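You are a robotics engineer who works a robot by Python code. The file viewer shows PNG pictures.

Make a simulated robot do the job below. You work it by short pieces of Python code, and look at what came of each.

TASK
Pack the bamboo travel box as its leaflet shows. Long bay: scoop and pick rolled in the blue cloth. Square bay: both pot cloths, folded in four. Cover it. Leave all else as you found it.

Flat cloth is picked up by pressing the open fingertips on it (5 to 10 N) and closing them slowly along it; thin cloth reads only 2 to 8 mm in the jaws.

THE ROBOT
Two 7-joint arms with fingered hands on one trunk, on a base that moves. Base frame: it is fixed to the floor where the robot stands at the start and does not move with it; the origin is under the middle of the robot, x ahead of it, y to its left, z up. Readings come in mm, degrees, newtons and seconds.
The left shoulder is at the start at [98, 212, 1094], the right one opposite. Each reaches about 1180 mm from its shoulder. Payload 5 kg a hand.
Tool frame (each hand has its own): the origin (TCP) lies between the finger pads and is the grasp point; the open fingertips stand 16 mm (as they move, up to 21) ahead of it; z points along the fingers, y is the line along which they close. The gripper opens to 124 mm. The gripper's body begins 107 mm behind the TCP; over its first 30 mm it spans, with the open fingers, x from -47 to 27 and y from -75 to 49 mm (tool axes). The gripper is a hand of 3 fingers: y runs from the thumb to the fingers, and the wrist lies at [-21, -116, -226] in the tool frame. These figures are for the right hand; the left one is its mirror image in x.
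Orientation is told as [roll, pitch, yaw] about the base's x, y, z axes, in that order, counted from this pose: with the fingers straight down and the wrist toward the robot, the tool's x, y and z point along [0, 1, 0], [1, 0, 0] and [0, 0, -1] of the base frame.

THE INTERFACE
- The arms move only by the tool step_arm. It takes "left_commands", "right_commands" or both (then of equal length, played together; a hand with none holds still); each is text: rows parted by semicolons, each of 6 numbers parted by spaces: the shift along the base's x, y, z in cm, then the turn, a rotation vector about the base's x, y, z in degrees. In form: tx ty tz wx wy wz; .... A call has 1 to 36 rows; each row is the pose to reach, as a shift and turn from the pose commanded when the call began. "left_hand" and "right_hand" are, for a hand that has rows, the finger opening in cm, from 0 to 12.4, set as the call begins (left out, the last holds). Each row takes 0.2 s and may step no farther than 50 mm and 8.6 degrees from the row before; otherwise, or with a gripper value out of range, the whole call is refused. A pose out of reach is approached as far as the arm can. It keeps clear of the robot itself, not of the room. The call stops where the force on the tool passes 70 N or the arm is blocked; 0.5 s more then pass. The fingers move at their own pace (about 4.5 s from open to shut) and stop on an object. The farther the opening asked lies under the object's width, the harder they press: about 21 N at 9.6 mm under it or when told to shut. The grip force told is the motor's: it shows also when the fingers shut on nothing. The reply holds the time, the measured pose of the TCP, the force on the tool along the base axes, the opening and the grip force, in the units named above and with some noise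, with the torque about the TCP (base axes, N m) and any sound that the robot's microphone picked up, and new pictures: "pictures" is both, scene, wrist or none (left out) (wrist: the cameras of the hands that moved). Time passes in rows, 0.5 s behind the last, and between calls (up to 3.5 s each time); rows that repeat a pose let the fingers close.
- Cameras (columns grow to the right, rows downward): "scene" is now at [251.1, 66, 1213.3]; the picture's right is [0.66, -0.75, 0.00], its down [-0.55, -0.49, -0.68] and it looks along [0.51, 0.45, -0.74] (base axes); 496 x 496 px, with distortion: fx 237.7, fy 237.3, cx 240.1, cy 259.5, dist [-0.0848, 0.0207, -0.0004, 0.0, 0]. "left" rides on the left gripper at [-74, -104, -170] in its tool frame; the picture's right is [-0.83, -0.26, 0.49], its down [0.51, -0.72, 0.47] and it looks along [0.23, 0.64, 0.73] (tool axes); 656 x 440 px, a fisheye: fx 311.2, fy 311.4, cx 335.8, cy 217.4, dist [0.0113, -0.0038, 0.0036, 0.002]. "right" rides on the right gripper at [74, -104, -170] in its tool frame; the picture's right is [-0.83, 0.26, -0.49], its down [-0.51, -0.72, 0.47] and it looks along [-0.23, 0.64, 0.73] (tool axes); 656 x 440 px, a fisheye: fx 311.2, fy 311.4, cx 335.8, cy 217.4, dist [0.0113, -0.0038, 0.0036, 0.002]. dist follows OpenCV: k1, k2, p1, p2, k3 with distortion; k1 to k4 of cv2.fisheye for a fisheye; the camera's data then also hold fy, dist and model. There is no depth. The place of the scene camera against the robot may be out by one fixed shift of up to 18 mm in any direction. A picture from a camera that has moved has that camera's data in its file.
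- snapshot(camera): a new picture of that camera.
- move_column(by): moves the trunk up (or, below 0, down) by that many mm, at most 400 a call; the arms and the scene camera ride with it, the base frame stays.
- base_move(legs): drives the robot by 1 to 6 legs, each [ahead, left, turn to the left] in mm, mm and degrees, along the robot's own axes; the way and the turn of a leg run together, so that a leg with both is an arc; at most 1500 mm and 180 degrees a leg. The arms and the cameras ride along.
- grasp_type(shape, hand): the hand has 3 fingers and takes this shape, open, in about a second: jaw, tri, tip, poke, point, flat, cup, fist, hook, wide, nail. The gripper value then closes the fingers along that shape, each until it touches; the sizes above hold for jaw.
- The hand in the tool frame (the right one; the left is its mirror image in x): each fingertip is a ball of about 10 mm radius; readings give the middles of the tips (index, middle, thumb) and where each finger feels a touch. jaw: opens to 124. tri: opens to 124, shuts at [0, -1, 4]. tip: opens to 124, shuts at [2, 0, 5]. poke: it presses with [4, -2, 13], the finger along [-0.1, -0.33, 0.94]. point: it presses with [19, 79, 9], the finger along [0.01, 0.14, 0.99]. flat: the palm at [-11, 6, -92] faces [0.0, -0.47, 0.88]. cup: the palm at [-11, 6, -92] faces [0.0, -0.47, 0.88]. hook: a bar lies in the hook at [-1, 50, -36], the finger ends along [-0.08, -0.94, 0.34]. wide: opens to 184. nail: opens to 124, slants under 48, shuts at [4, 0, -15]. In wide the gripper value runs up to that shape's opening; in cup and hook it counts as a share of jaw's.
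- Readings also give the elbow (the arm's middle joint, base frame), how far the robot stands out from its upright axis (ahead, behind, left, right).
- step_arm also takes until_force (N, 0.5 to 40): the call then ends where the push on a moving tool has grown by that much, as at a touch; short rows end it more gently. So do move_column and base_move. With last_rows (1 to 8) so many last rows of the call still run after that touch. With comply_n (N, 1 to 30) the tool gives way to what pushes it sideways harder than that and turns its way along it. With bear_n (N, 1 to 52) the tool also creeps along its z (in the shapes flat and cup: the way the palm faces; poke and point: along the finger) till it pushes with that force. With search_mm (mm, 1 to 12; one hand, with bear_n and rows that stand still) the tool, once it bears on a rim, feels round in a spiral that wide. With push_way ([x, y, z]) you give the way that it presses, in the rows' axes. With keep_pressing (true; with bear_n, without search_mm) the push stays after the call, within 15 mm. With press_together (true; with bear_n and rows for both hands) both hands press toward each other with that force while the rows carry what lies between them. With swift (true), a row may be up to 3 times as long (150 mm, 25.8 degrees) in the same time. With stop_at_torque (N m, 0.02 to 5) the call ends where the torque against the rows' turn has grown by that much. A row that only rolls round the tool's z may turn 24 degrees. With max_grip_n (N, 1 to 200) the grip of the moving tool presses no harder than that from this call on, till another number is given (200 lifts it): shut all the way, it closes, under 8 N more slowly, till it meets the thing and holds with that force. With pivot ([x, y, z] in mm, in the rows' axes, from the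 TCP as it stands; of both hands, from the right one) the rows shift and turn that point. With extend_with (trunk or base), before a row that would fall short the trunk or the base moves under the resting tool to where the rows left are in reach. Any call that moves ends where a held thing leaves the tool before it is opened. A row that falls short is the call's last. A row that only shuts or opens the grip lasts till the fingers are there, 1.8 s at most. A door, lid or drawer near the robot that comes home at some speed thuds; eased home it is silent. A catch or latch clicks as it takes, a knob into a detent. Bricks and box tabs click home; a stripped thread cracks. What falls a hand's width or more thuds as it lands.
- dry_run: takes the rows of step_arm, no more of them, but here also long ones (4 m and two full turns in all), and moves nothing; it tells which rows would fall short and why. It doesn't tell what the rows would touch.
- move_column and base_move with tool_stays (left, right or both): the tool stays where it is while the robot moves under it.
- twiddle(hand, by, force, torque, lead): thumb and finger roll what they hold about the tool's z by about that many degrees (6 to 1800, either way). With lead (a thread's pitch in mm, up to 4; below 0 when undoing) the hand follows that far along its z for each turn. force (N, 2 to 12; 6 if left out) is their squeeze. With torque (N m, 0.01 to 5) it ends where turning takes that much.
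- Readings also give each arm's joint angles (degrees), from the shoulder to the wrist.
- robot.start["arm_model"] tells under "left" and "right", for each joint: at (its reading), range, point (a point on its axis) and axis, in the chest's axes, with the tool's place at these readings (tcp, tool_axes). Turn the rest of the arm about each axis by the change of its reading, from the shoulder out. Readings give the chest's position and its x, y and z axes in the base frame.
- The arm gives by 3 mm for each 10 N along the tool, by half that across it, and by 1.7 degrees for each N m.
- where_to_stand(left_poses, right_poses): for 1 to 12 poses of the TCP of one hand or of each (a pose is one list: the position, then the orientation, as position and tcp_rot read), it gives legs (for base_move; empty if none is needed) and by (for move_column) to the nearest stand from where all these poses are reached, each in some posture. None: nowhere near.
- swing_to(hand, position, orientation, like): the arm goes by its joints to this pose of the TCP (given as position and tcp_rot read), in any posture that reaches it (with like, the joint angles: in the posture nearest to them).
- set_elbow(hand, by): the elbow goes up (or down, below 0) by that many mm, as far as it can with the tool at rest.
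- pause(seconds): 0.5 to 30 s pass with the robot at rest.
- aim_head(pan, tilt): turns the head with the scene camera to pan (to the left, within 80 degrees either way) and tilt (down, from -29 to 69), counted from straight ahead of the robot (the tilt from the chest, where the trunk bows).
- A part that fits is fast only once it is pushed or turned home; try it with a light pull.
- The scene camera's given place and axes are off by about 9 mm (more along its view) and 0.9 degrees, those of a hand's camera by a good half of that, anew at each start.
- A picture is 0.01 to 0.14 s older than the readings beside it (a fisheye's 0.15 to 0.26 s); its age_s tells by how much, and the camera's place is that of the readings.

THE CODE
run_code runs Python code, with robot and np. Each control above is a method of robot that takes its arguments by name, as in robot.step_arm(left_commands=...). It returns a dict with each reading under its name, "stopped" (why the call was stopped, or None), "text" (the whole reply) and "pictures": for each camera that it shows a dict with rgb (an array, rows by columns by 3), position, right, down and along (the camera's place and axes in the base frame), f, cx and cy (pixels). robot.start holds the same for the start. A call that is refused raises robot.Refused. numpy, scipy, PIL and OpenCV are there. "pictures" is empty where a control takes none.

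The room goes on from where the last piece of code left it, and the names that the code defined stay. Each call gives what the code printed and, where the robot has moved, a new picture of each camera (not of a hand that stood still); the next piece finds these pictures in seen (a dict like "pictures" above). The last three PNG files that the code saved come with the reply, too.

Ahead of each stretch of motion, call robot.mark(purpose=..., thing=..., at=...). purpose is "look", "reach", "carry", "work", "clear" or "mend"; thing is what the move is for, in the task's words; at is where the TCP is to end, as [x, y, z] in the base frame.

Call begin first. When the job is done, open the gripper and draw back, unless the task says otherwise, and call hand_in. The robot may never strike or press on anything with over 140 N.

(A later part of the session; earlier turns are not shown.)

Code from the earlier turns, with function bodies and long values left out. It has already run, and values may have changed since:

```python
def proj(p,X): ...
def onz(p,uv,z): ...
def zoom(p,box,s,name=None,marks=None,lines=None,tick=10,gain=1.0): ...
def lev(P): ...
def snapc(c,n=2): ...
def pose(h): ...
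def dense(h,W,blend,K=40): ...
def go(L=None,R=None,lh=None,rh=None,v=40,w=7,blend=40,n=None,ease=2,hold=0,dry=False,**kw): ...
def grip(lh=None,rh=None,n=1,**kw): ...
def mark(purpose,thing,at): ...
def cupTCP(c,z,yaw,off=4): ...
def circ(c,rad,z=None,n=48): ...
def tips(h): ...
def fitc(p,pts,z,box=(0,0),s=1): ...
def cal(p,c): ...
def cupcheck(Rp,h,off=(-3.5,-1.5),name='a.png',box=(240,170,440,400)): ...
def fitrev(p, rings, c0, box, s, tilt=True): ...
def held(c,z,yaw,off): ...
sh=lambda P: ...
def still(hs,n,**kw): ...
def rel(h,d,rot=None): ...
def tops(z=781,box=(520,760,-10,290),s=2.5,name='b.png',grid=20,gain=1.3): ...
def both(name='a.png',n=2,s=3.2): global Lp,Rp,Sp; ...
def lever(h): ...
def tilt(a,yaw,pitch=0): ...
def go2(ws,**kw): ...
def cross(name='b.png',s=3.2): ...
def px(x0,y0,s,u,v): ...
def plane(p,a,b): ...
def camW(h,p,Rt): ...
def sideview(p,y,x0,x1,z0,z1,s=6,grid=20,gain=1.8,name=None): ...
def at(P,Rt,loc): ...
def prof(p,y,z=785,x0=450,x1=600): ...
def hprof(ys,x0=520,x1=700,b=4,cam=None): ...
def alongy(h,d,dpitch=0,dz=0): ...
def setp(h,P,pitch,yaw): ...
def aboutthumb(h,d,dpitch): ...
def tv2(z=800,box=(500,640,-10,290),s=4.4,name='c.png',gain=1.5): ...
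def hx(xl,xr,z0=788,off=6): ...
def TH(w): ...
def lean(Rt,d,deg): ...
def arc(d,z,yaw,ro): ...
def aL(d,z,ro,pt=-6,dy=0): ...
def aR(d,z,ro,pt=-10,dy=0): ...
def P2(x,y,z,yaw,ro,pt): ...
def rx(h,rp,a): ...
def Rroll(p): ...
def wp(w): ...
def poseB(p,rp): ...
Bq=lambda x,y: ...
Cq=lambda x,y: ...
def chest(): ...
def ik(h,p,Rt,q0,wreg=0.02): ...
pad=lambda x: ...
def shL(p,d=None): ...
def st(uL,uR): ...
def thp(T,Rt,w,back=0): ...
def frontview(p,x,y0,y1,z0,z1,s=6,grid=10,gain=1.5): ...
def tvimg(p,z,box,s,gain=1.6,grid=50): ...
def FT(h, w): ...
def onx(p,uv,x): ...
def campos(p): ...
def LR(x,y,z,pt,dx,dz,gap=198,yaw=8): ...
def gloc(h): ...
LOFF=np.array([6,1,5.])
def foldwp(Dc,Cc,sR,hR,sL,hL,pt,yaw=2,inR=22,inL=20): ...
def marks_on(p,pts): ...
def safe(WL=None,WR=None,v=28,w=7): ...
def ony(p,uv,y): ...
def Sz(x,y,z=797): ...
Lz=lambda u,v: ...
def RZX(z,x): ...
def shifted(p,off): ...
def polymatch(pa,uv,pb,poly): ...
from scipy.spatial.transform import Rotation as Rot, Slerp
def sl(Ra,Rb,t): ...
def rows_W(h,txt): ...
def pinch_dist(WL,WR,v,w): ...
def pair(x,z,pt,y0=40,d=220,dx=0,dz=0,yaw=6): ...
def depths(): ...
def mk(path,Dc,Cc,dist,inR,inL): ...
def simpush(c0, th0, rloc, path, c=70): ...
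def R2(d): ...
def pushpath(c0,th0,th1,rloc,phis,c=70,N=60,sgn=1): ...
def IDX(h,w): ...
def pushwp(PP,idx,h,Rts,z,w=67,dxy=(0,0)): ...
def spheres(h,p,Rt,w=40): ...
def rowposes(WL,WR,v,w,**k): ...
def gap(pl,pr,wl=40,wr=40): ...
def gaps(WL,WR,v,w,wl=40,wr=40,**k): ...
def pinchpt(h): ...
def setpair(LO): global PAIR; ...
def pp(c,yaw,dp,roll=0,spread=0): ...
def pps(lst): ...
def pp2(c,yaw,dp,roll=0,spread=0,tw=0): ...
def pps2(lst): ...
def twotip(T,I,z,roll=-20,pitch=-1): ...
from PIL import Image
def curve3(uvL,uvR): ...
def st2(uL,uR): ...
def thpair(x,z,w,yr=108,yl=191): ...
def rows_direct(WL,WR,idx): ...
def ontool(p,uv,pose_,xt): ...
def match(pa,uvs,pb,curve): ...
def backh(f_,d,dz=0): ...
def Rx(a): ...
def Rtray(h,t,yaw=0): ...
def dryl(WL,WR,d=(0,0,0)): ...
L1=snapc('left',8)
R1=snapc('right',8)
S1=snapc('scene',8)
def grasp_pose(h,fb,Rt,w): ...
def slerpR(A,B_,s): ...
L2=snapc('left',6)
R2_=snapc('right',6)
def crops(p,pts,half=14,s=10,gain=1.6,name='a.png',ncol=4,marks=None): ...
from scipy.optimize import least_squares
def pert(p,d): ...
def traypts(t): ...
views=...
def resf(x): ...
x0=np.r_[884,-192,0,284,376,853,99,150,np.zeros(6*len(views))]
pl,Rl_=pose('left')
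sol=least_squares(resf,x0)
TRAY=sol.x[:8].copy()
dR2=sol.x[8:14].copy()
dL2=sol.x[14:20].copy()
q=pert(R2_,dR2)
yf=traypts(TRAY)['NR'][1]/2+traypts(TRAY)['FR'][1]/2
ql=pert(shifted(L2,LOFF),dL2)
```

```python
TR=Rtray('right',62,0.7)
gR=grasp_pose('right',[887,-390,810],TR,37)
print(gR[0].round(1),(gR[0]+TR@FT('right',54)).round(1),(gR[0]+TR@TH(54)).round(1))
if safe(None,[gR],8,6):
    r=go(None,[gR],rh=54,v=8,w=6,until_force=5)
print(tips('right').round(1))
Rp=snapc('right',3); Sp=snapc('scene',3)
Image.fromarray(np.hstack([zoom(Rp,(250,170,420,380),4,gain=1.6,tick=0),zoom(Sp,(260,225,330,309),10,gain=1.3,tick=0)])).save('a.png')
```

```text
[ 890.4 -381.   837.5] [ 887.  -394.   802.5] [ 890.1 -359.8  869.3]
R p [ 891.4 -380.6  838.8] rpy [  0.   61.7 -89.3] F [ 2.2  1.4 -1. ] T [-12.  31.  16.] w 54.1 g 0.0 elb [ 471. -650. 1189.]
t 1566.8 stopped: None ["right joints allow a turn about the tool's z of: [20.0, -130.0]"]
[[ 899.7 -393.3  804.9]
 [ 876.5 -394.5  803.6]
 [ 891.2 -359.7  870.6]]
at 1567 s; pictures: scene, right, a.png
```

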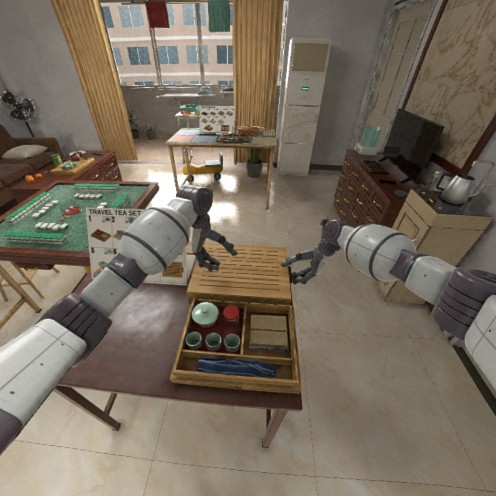

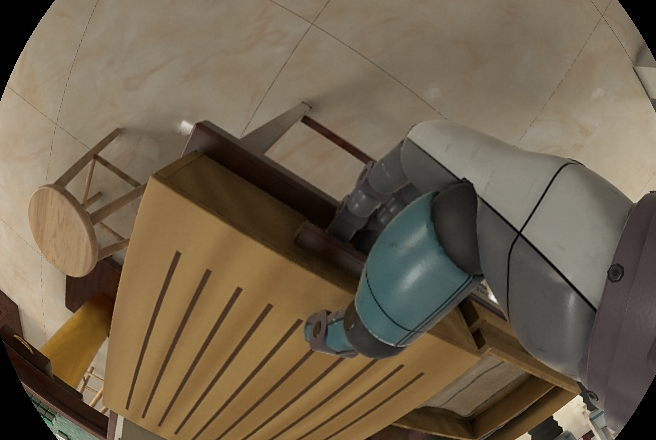

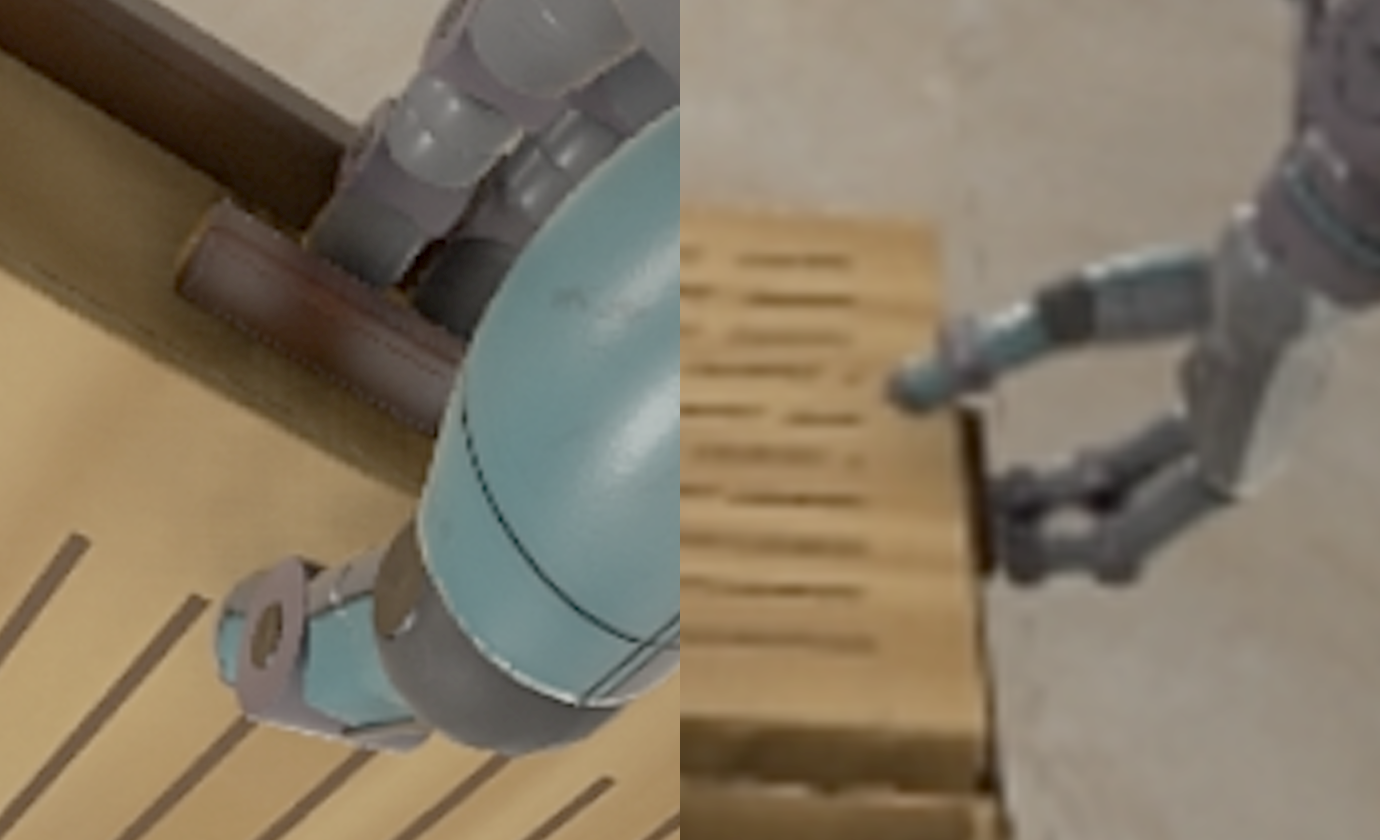

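```python
r=grip(rh=0,n=1,max_grip_n=20)
print(tips('right').round(1)); print([l for l in r['text'].split('\n') if 'touch' in l])
Rp=snapc('right',3); Sp=snapc('scene',3)
Image.fromarray(np.hstack([zoom(Rp,(250,170,420,380),4,gain=1.6,tick=0),zoom(Sp,(260,225,330,309),10,gain=1.3,tick=0)])).save('a.png')
```

```text
R p [ 891.1 -381.   838.4] rpy [ -0.   61.9 -89.3] F [ 2.5  1.  -1. ] T [ 3. 35. 22.] w 35.2 g 19.6 elb [ 470. -650. 1189.]
t 1568.8 stopped: None ['right_touch: [[8.8, 24.5, 0.3], [-15.4, 25.0, 5.1], [-0.1, -15.6, 6.6]]', "right joints allow a turn about the tool's z of: [20.0, -130.0]"]
[[ 900.  -390.6  810. ]
 [ 875.2 -390.5  809.9]
 [ 890.8 -368.5  856.9]]
['right_touch: [[8.8, 24.5, 0.3], [-15.4, 25.0, 5.1], [-0.1, -15.6, 6.6]]']
at 1569 s; pictures: scene, right, a.png
```

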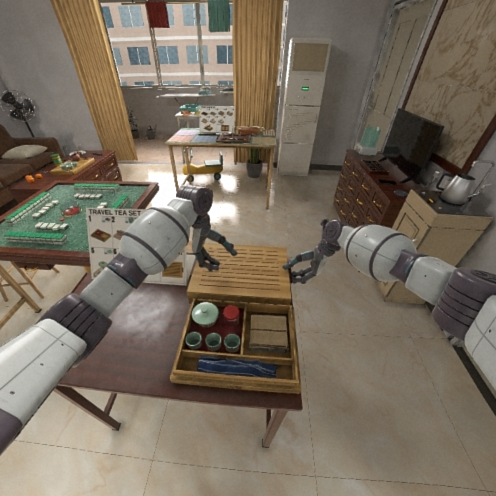

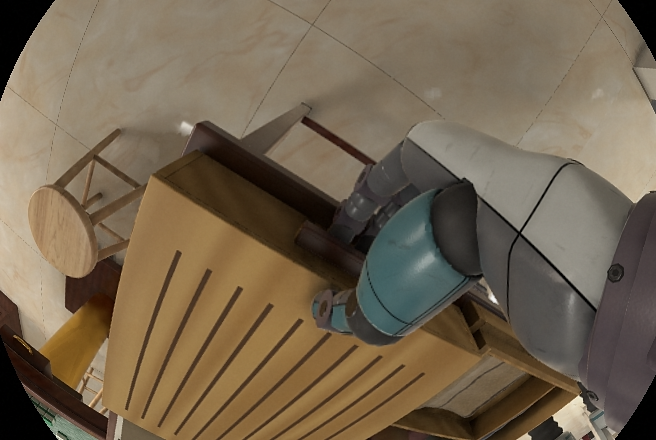

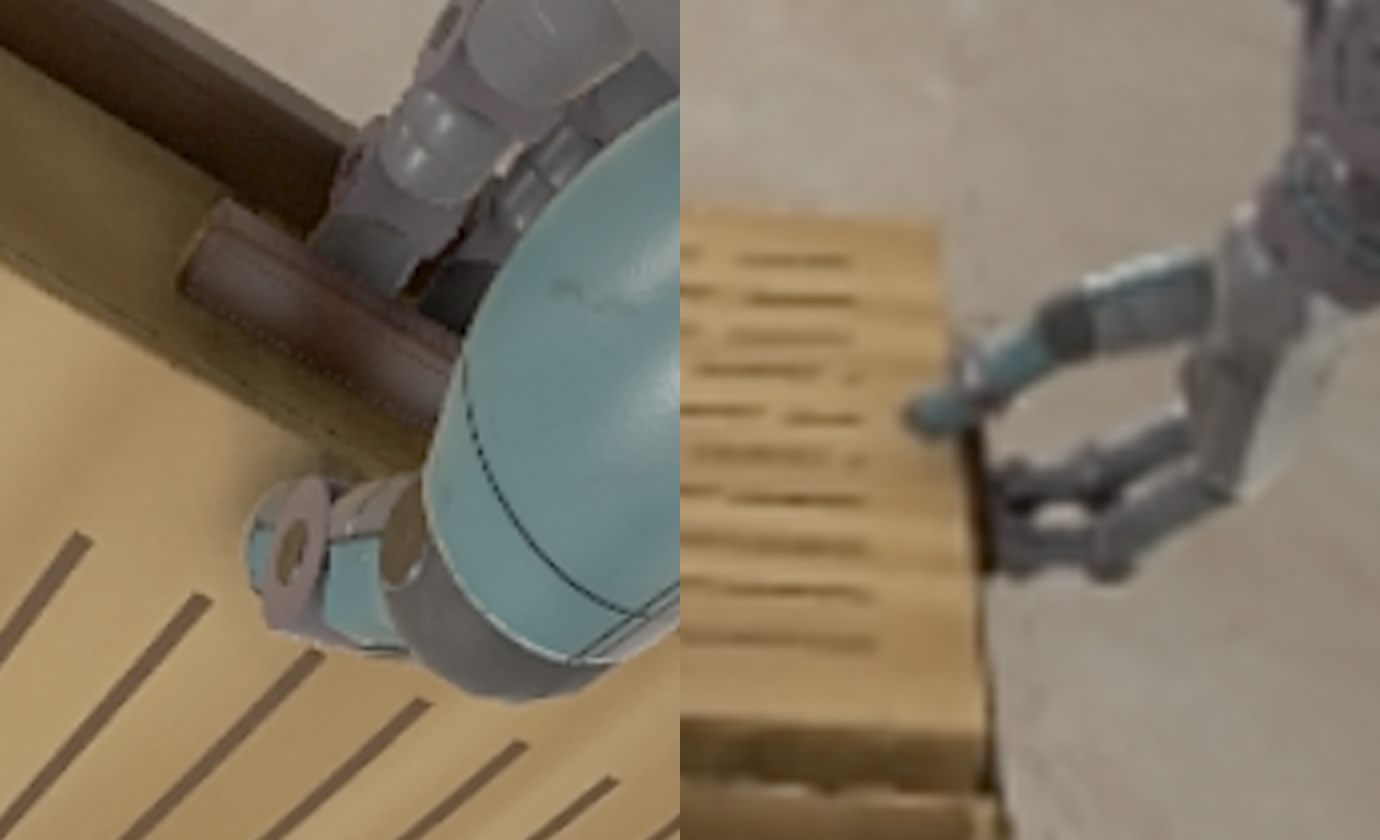

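```python
pr,Rr_=pose('right')
WR=[(pr+[4,-25,1],Rr_),(pr+[8,-128,1],Rr_)]
if safe(None,WR,10,6):
    mark('carry','tea tray (cover)',WR[-1][0])
    r=go(None,WR,v=10,w=6,blend=10)
print(tips('right').round(1)); print([l for l in r['text'].split('\n') if 'touch' in l])
L3=snapc('left',6); R3=snapc('right',4); S3=snapc('scene',6)
Image.fromarray(tvimg(pert(shifted(L3,LOFF),dL2),850.8,(700,1060,-540,60),2,gain=1.3)).save('a.png')
zoom(S3,(150,200,380,410),4.5,name='b.png',gain=1.3,tick=0)
```

```text
R p [ 899.  -508.7  839.2] rpy [  0.   62.2 -89.2] F [ 2.4  0.7 -1.9] T [10. 33. 26.] w 35.7 g 19.7 elb [ 462. -672. 1193.]
t 1572.4 stopped: None ['right_touch: [[8.5, 23.1, 0.7], [-14.9, 25.0, 6.7], [0.1, -14.7, 6.3]]', "right joints allow a turn about the tool's z of: [10.0, -110.0]"]
[[ 907.3 -519.   811. ]
 [ 883.1 -518.1  810.7]
 [ 898.6 -496.3  857.8]]
['right_touch: [[8.5, 23.1, 0.7], [-14.9, 25.0, 6.7], [0.1, -14.7, 6.3]]']
at 1572 s; pictures: scene, right, a.png, b.png
```

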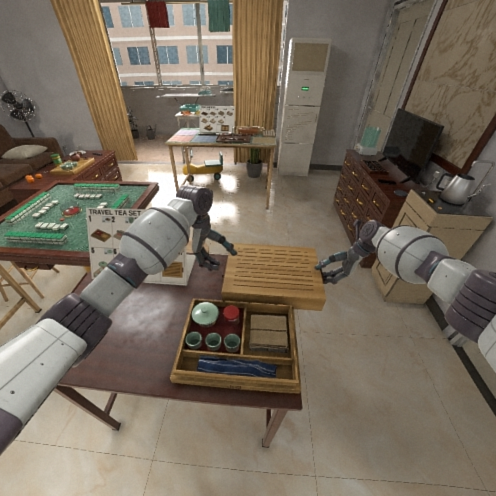

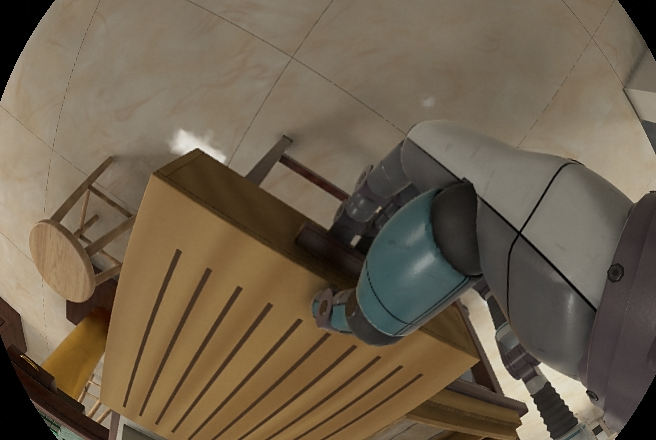

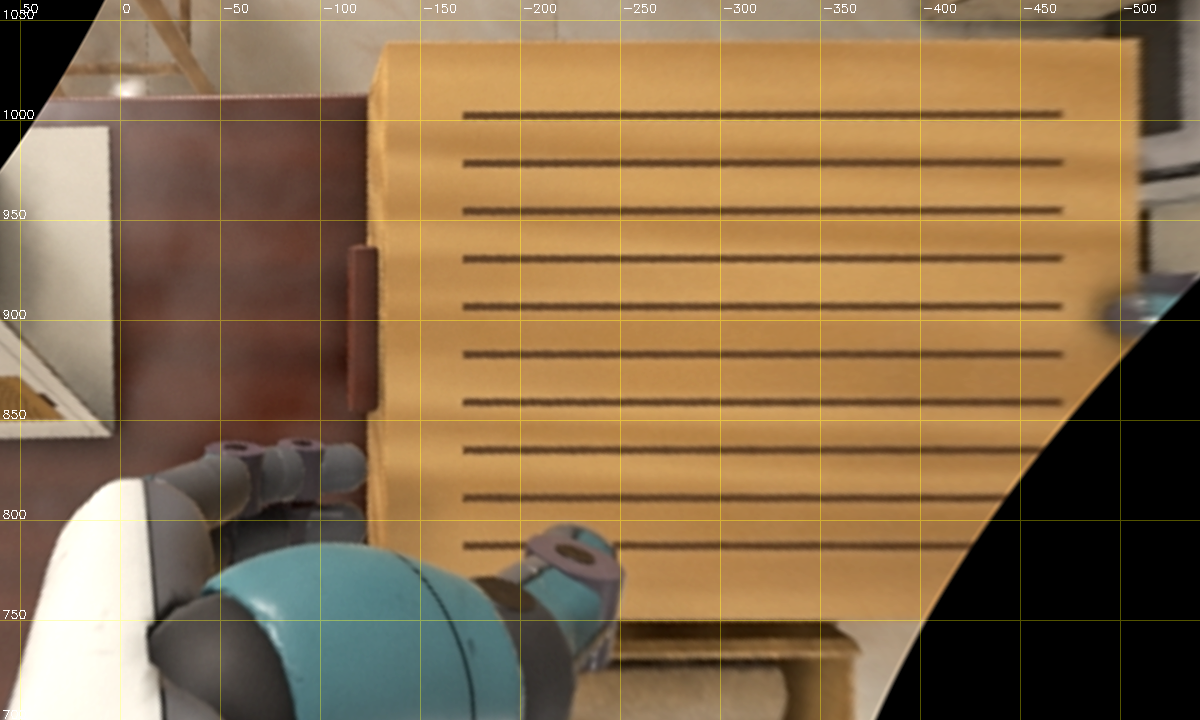

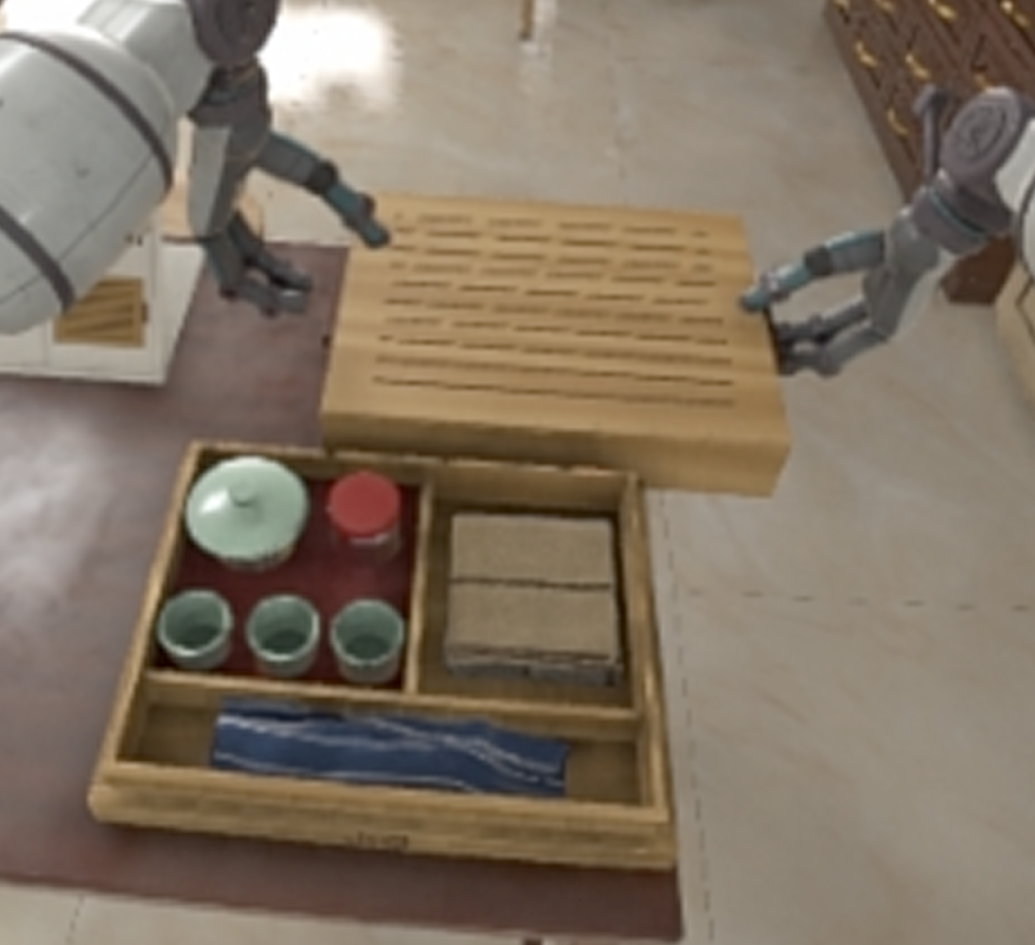

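```python
LO3=np.array([1.3,-3.1,5.7])
TL=Rtray('left',52,0.1)
gL=grasp_pose('left',np.array([895,-124.5,810])+LO3,TL,40)
preL=(gL[0]-27*TL[:,2],TL)
WL=[(preL[0]+[-15,3,45],TL),preL]
res=rowposes(WL,None,14,6)
for a in res['left']:
    A,ra=spheres('left',a[0]-LO3,a[1],62)
    print((a[0]-LO3).round(),'Lmax y',round((A[:,1]+ra).max()),(a[0]-LO3+a[1]@FT('left',62)).round(),(a[0]-LO3+a[1]@TH(62)).round())
if safe(WL+[gL],None,14,6):
    mark('reach','tea tray (cover)',gL[0])
    r=go(WL,None,lh=60,v=14,w=6,blend=20)
L4=snapc('left',5); S4=snapc('scene',3)
print(tips('left').round(1)-LO3)
Image.fromarray(np.hstack([zoom(L4,(220,130,470,380),3.4,gain=1.6,tick=10),zoom(S4,(160,200,245,285),10,gain=1.3,tick=0)])).save('a.png')
```

```text
[ 836. -132.  938.] Lmax y -4 [ 833. -106.  905.] [ 836. -164.  965.]
[ 843. -129.  932.] Lmax y 3 [ 840. -104.  899.] [ 843. -161.  960.]
[ 852. -126.  924.] Lmax y 11 [ 849. -102.  891.] [ 852. -157.  953.]
[ 862. -123.  916.] Lmax y 20 [858. -99. 882.] [ 862. -153.  946.]
[ 870. -120.  908.] Lmax y 28 [867. -97. 873.] [ 871. -149.  938.]
[ 879. -117.  899.] Lmax y 37 [875. -96. 863.] [ 879. -146.  929.]
[ 885. -116.  888.] Lmax y 38 [882. -95. 853.] [ 885. -145.  919.]
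[ 891. -116.  877.] Lmax y 38 [887. -95. 842.] [ 891. -145.  908.]
[ 895. -117.  865.] Lmax y 38 [891. -96. 830.] [ 895. -146.  896.]
[ 898. -118.  856.] Lmax y 37 [894. -96. 821.] [ 898. -146.  887.]
[ 898. -118.  853.] Lmax y 37 [895. -96. 818.] [ 899. -147.  884.]
L p [ 899.8 -121.   859.1] rpy [ 0.1 52.  90.4] F [1.4 0.7 1.2] T [ -9.  23. -14.] w 60.3 g 0.0 elb [ 444.   73. 1103.]
t 1575.0 stopped: None ['right_touch: [[7.2, 23.9, 1.0], [-14.1, 25.2, 4.9], [0.4, -15.5, 5.9]]', "left joints allow a turn about the tool's z of: [140.0, -30.0]"]
[[ 907.7  -97.3  818.5]
 [ 883.3  -97.1  818.5]
 [ 898.5 -145.6  883.7]]
at 1575 s; pictures: scene, left, a.png
```

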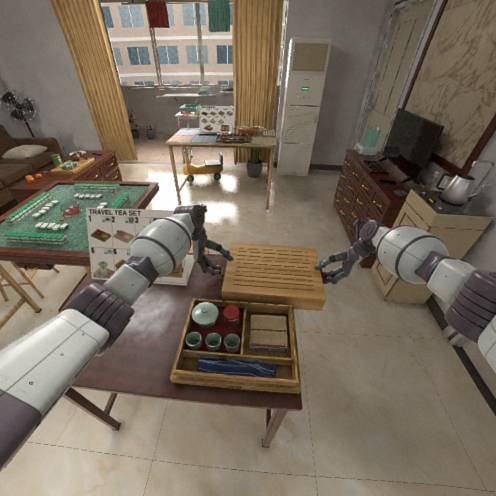

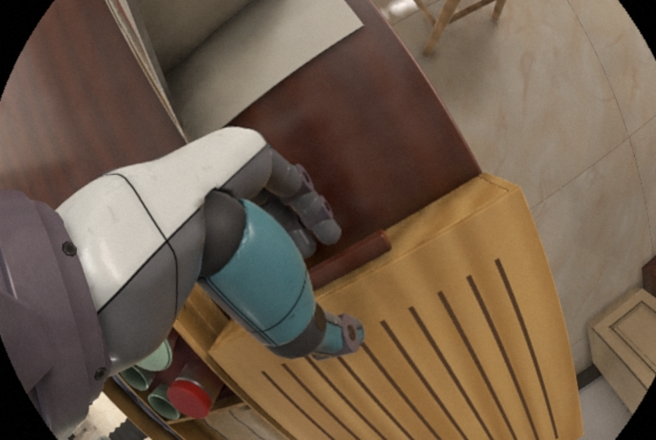

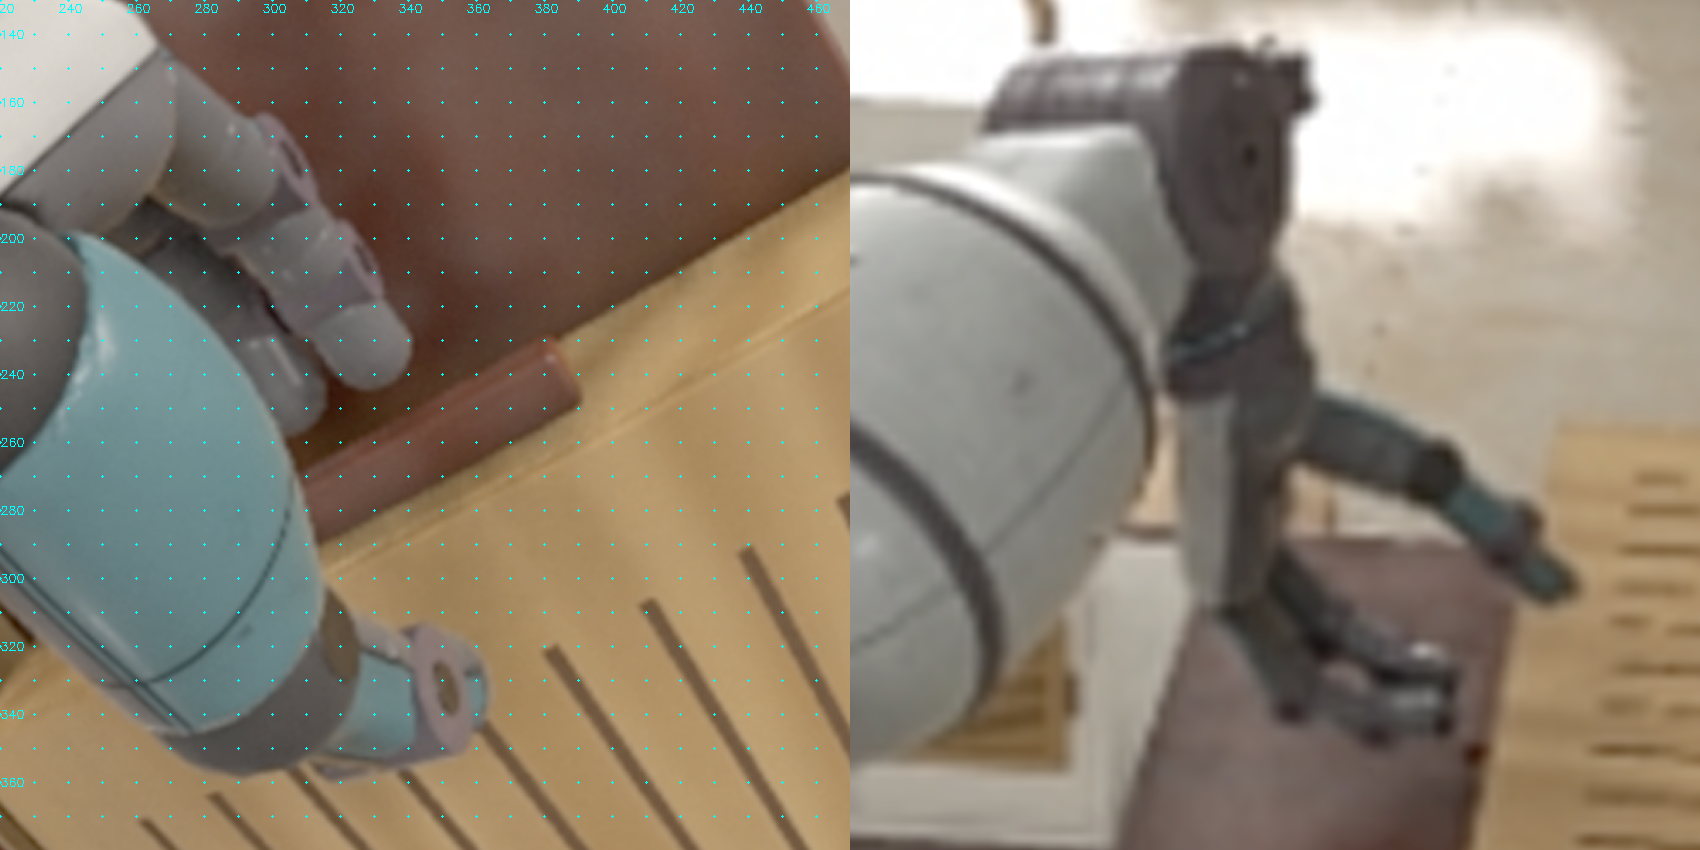

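```python
def trayedges(pose6,dims=None):
    Lx,Ly,H=dims or (TRAY[3],TRAY[4],TRAY[5]-779.5); sx,sy=TRAY[6:8]
    G=Rot.from_euler('xyz',pose6[3:6],degrees=True).as_matrix(); c=np.array(pose6[:3])  # c: centre of the top face
    f_=lambda v: np.array(v,float)@G.T+c
    pts=dict(NR=(-Lx/2,-Ly/2,0),FR=(Lx/2,-Ly/2,0),NL=(-Lx/2,Ly/2,0),FL=(Lx/2,Ly/2,0),NRb=(-Lx/2,-Ly/2,-H),FRb=(Lx/2,-Ly/2,-H),NLb=(-Lx/2,Ly/2,-H),FLb=(Lx/2,Ly/2,-H))
    for k in range(10):
        x=-sx+2*sx*k/9; pts['s%dR'%k]=(x,-sy,0); pts['s%dL'%k]=(x,sy,0)
    return {k:f_(v) for k,v in pts.items()}
crops(L4,[(519,186),(484,172),(209,352),(497,259),(263,372),(439,292),(556,437),(385,238)],name='a.png',s=12)
```

```text
at 1575 s; pictures: a.png
```

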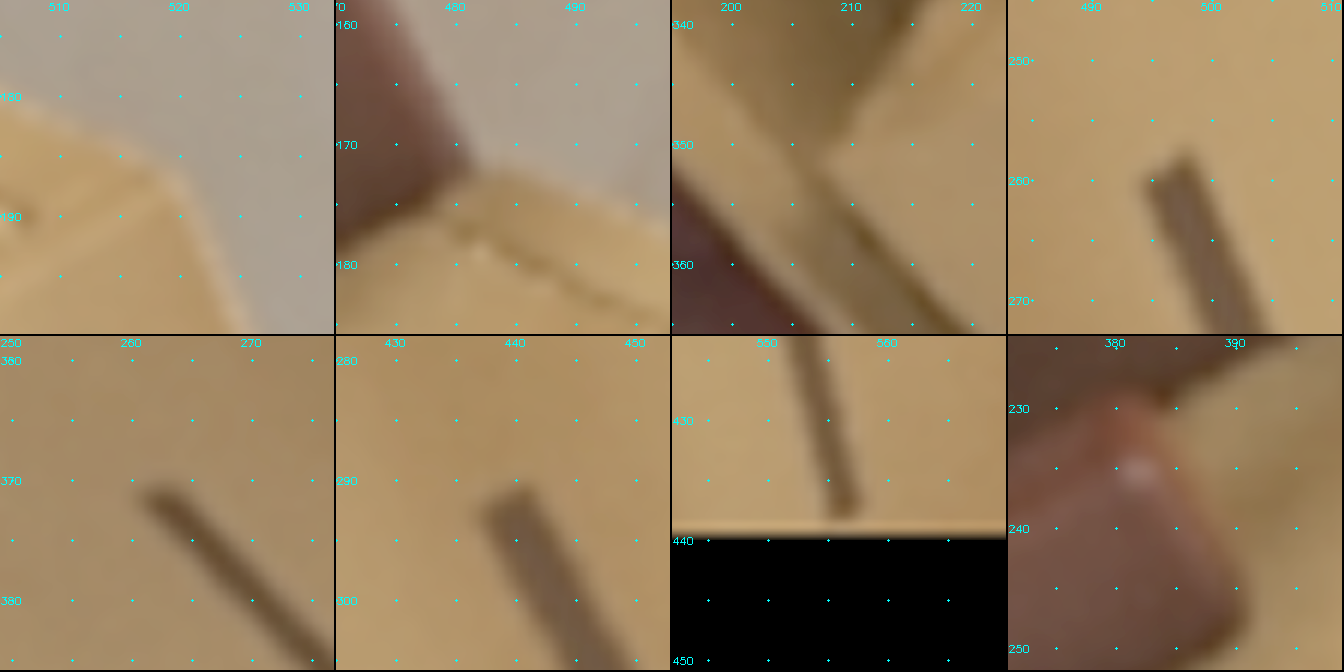

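```python
def fittray(p,ob,x0,free=(0,1,2,5)):
    x0=np.array(x0,float)
    def rf(z):
        x=x0.copy(); x[list(free)]=z; P_=trayedges(x)
        return np.concatenate([proj(p,P_[k])-uv for k,uv in ob.items()])
    s_=least_squares(rf,x0[list(free)]); x=x0.copy(); x[list(free)]=s_.x
    print('tray',x.round(2),'rms',np.sqrt((s_.fun**2).mean()).round(2)); return x
ob=dict(FL=(520.3,186.3),FLb=(483.5,171.3),NL=(207.3,352),s9L=(496.2,258.5),s0L=(262,370.7),s7L=(439,291.2),s9R=(556.3,438.3))
x=fittray(L4,ob,[895,-324,856,0,0,0]); P_=trayedges(x); print((P_['NL']+P_['FL'])/2, 'vs expected',np.array([894.5,-133,850.8])+LO3)
x=fittray(L4,ob,[895,-324,856,0,0,0],range(6)); P_=trayedges(x); print((P_['NL']+P_['FL'])/2)
```

```text
tray [ 897.8 -325.5  855.2    0.     0.    -0.5] rms 0.53
[ 899.5 -137.3  855.2] vs expected [ 895.8 -136.1  856.5]
tray [ 897.8 -325.5  856.3   -0.5    0.    -0.5] rms 0.26
[ 899.6 -137.3  854.6]
at 1575 s; pictures: none, as the robot has not moved
```

```python
TL=Rtray('left',52,-0.3)
gL=grasp_pose('left',np.array([899.5,-128.5,814]),TL,40)
r=go([gL],None,lh=54,v=8,w=6,until_force=5)
print(tips('left').round(1))
if not r['stopped']:
    r=grip(lh=0,n=1,max_grip_n=20)
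    print(tips('left').round(1))
Lp=snapc('left',3); Sp=snapc('scene',3)
Image.fromarray(np.hstack([zoom(Lp,(220,130,470,380),3.4,gain=1.6,tick=0),zoom(Sp,(170,210,255,295),10,gain=1.3,tick=0)])).save('a.png')
```

```text
L p [ 903.6 -142.6  840.7] rpy [ 0.1 52.  89.9] F [1.6 0.2 1.4] T [ -0.  28. -14.] w 54.1 g 0.1 elb [ 450.   53. 1104.]
t 1577.0 stopped: None ['right_touch: [[7.7, 24.8, 1.4], [-14.2, 25.3, 4.8], [0.1, -14.7, 6.3]]', "left joints allow a turn about the tool's z of: [130.0, -20.0]"]
[[ 913.1 -123.2  808.3]
 [ 888.3 -124.1  808.6]
 [ 903.3 -169.1  868.6]]
L p [ 902.5 -142.3  841.4] rpy [ 0.1 52.  89.9] F [1.4 2.1 3.9] T [ -9.  24. -14.] w 48.8 g 5.6 elb [ 449.   53. 1103.]
t 1578.1 stopped: None ['left_touch: [[-9.4, 26.7, 10.6], [17.4, 32.1, 16.0], [-0.5, -26.8, 9.0]]', 'right_touch: [[8.0, 23.6, 1.5], [-13.9, 24.7, 5.0], [-0.3, -15.1, 6.7]]', "left joints allow a turn about the tool's z of: [130.0, -20.0]"]
[[ 911.5 -126.3  812.4]
 [ 887.5 -124.8  811.4]
 [ 902.  -165.1  866.4]]
at 1578 s; pictures: scene, left, a.png
```

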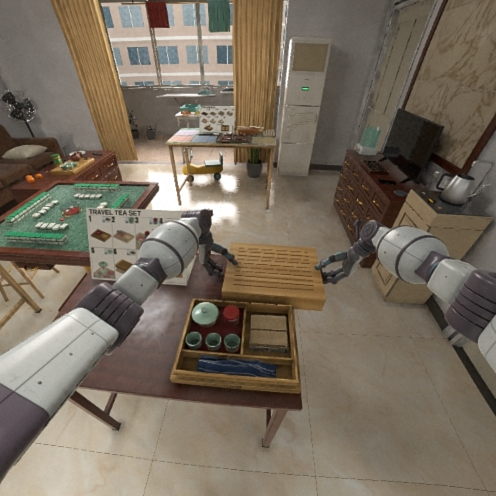

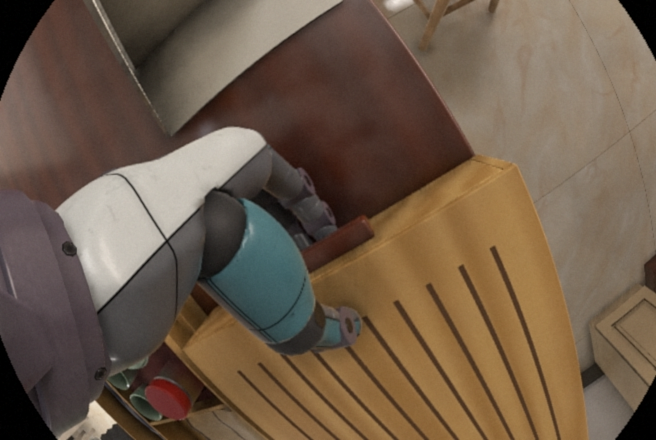

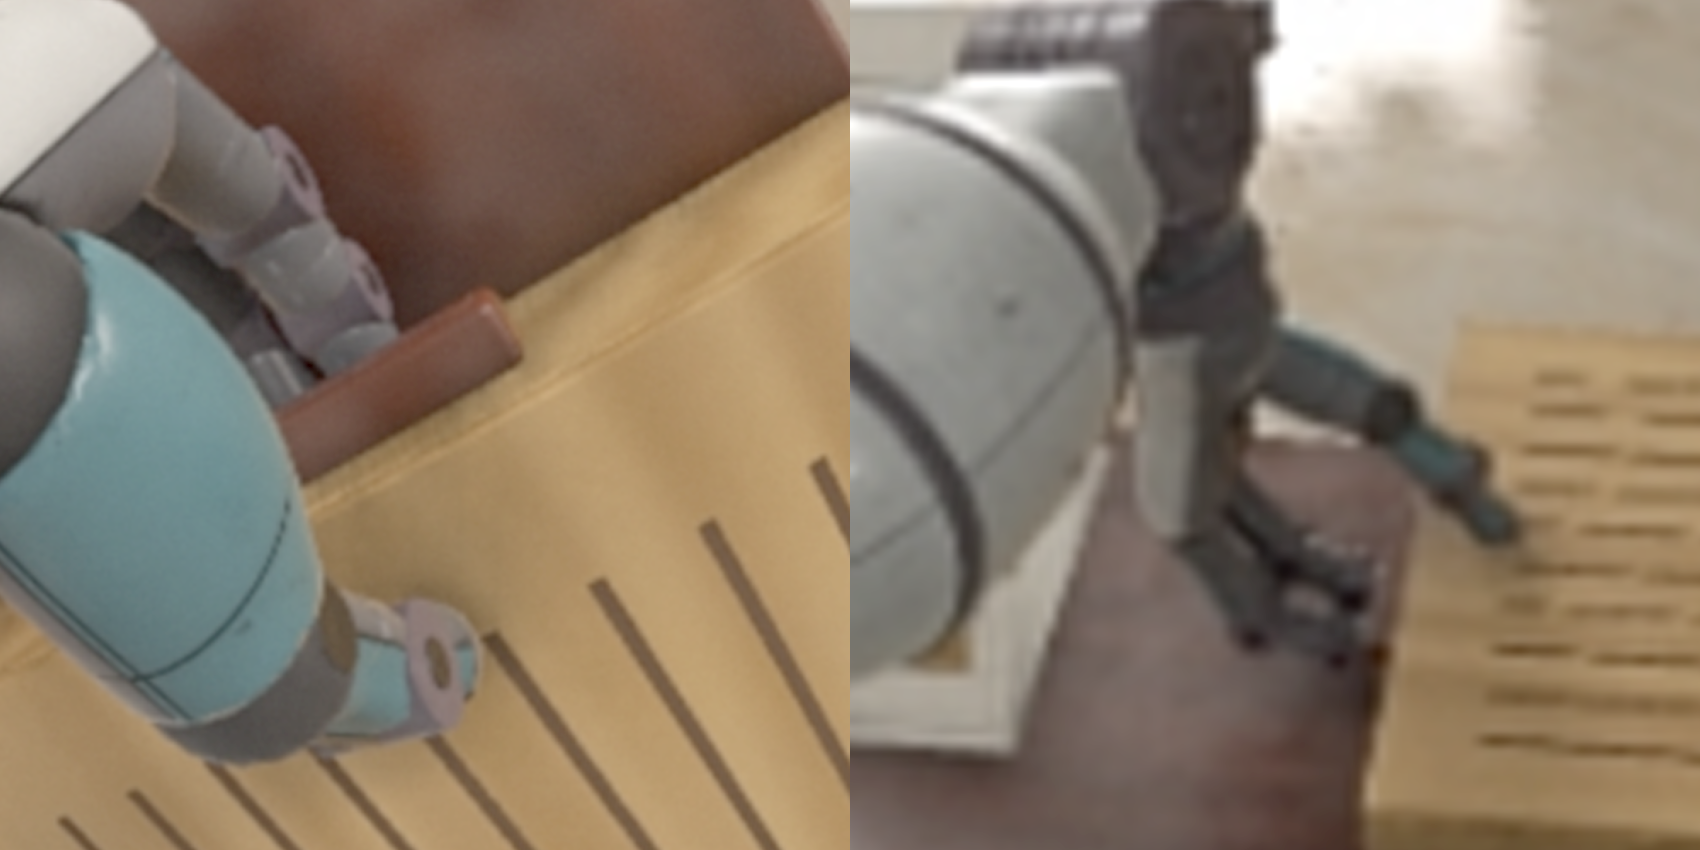

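```python
def settray(c,ang=(0,0,0),LO=None):
    global TF
    G=Rot.from_euler('xyz',ang,degrees=True).as_matrix(); c=np.array(c,float)
    LO=TF['LO'] if LO is None else np.array(LO,float)
    TF=dict(LO=LO,left=(G.T@(pose('left')[0]-LO-c),G.T@pose('left')[1]),right=(G.T@(pose('right')[0]-c),G.T@pose('right')[1]))
def tp(c,ang=(0,0,0),sq=0):
    G=Rot.from_euler('xyz',ang,degrees=True).as_matrix(); c=np.array(c,float)
    return (c+G@(TF['left'][0]-[0,sq/2,0])+TF['LO'],G@TF['left'][1]),(c+G@(TF['right'][0]+[0,sq/2,0]),G@TF['right'][1])
def tps(lst):
    o=[tp(*a) for a in lst]; return [a for a,b in o],[b for a,b in o]
settray([894.5,-321,850.8],LO=[5,-4,4])
WL,WR=tps([((894.5,-321,863),(0,0,0),1)])
mark('carry','tea tray (cover)',tp((595,-208,879))[1][0])
r=go(WL,WR,n=5,ease=2,hold=2)
print(tips('left').round(1),tips('right').round(1))
both('a.png',2)
zoom(Sp,(170,200,380,410),4.5,name='b.png',gain=1.3,tick=0)
```

```text
L p [ 902.9 -141.6  850.8] rpy [ 0.3 52.1 89.9] F [ 1.3  4.  -1.4] T [-16.  28. -22.] w 43.0 g 15.1 elb [ 450.   56. 1105.]
R p [ 899.8 -509.   851.1] rpy [  0.1  61.9 -89.1] F [ 2.6 -2.4 -3.3] T [ 0. 31. 22.] w 35.7 g 20.1 elb [ 460. -681. 1199.]
t 1580.0 stopped: None ['left_touch: [[-8.7, 28.2, -4.1], [16.2, 31.6, 16.2], [-0.9, -21.9, 7.6]]', 'right_touch: [[8.5, 23.9, 1.6], [-13.4, 26.6, 7.3], [0.4, -14.9, 6.5]]', "left joints allow a turn about the tool's z of: [140.0, -20.0]", "right joints allow a turn about the tool's z of: [10.0, -110.0]"]
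[[ 911.3 -126.4  822.7]
 [ 887.1 -124.9  821.1]
 [ 902.2 -162.3  873.3]] [[ 908.2 -519.4  823. ]
 [ 884.9 -519.   820.8]
 [ 899.4 -496.5  869.6]]
at 1580 s; pictures: scene, right, left, a.png, b.png
```

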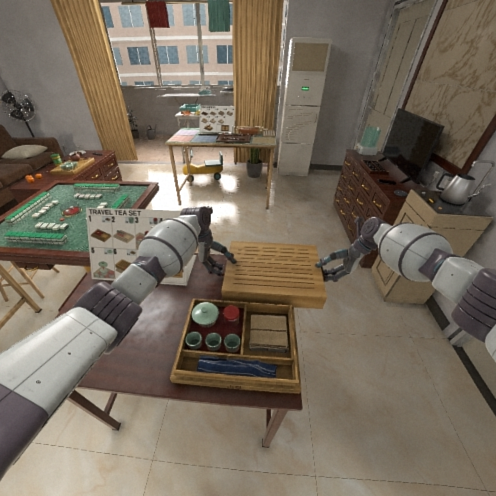

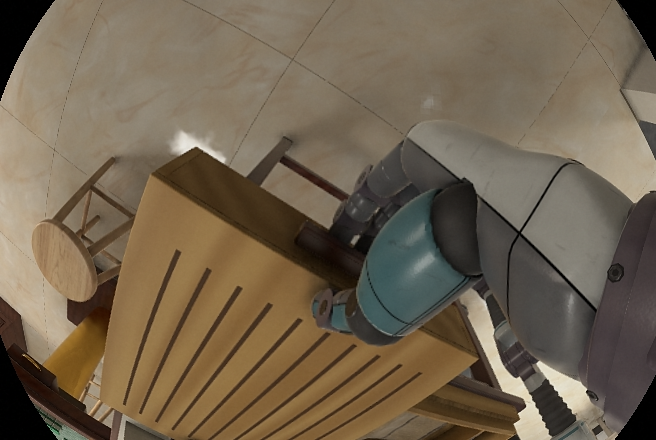

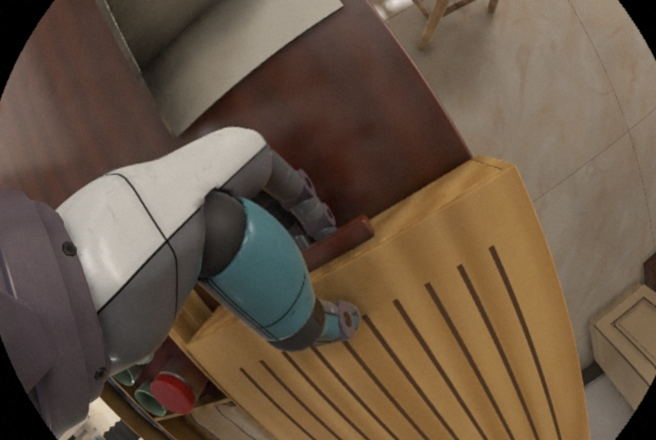

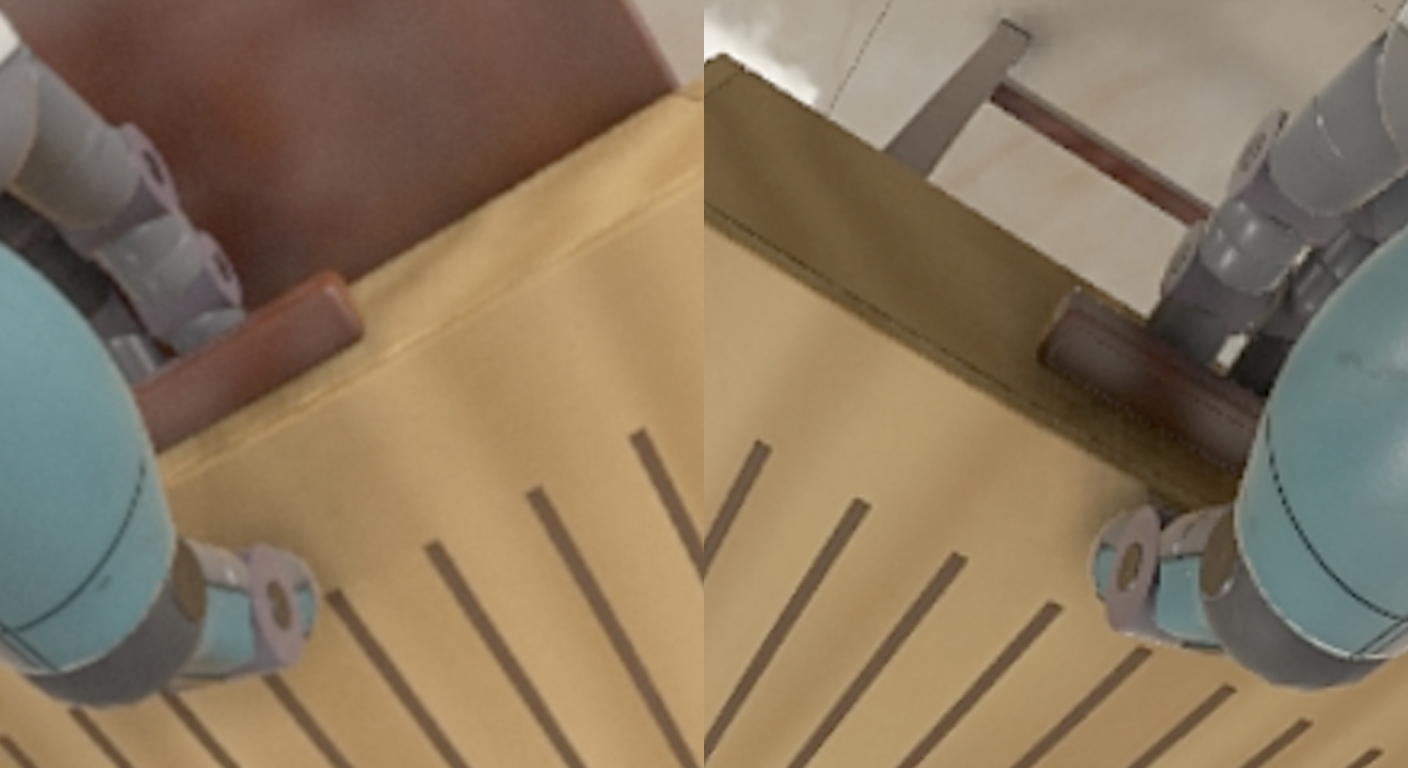

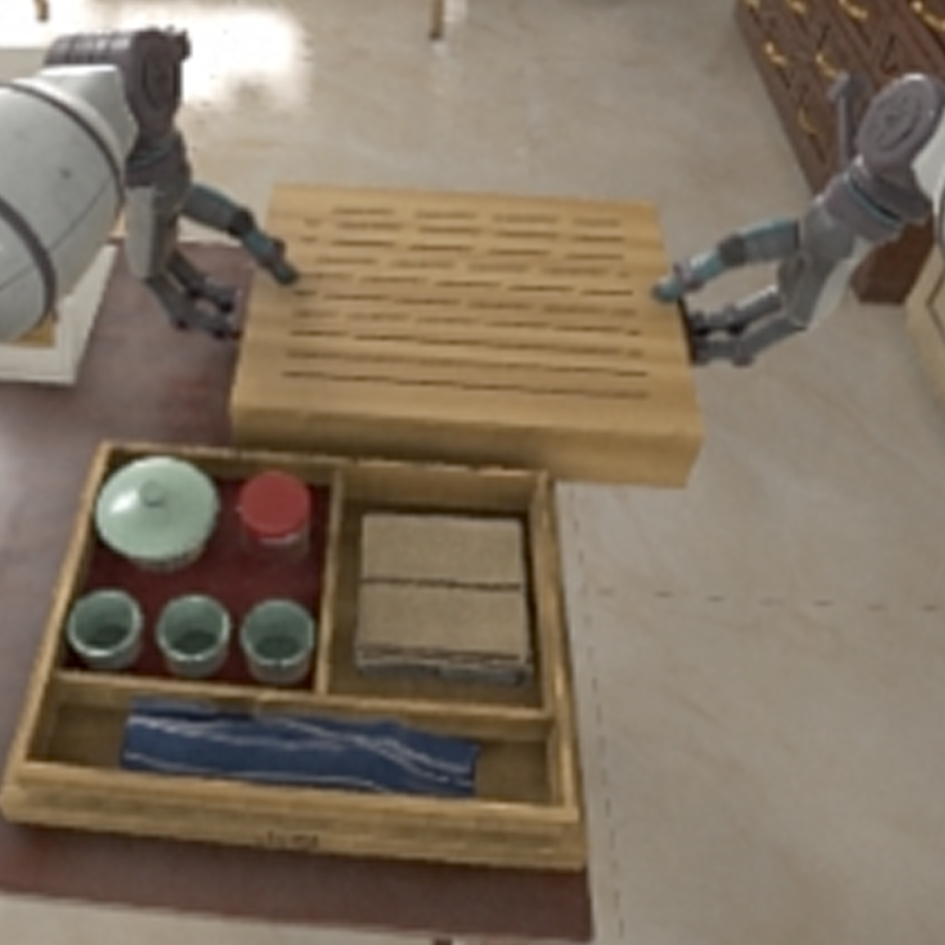

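```python
S5=snapc('scene',16)
crops(S5,[(173,372),(297,385),(193,300),(291,306)],half=14,s=22,name='a.png',ncol=2,gain=1.4)
L5=snapc('left',5); R5=snapc('right',5)
zoom(R5,(380,340,560,440),8,name='b.png',gain=1.8,tick=10)
```

```text
at 1580 s; pictures: a.png, b.png
```

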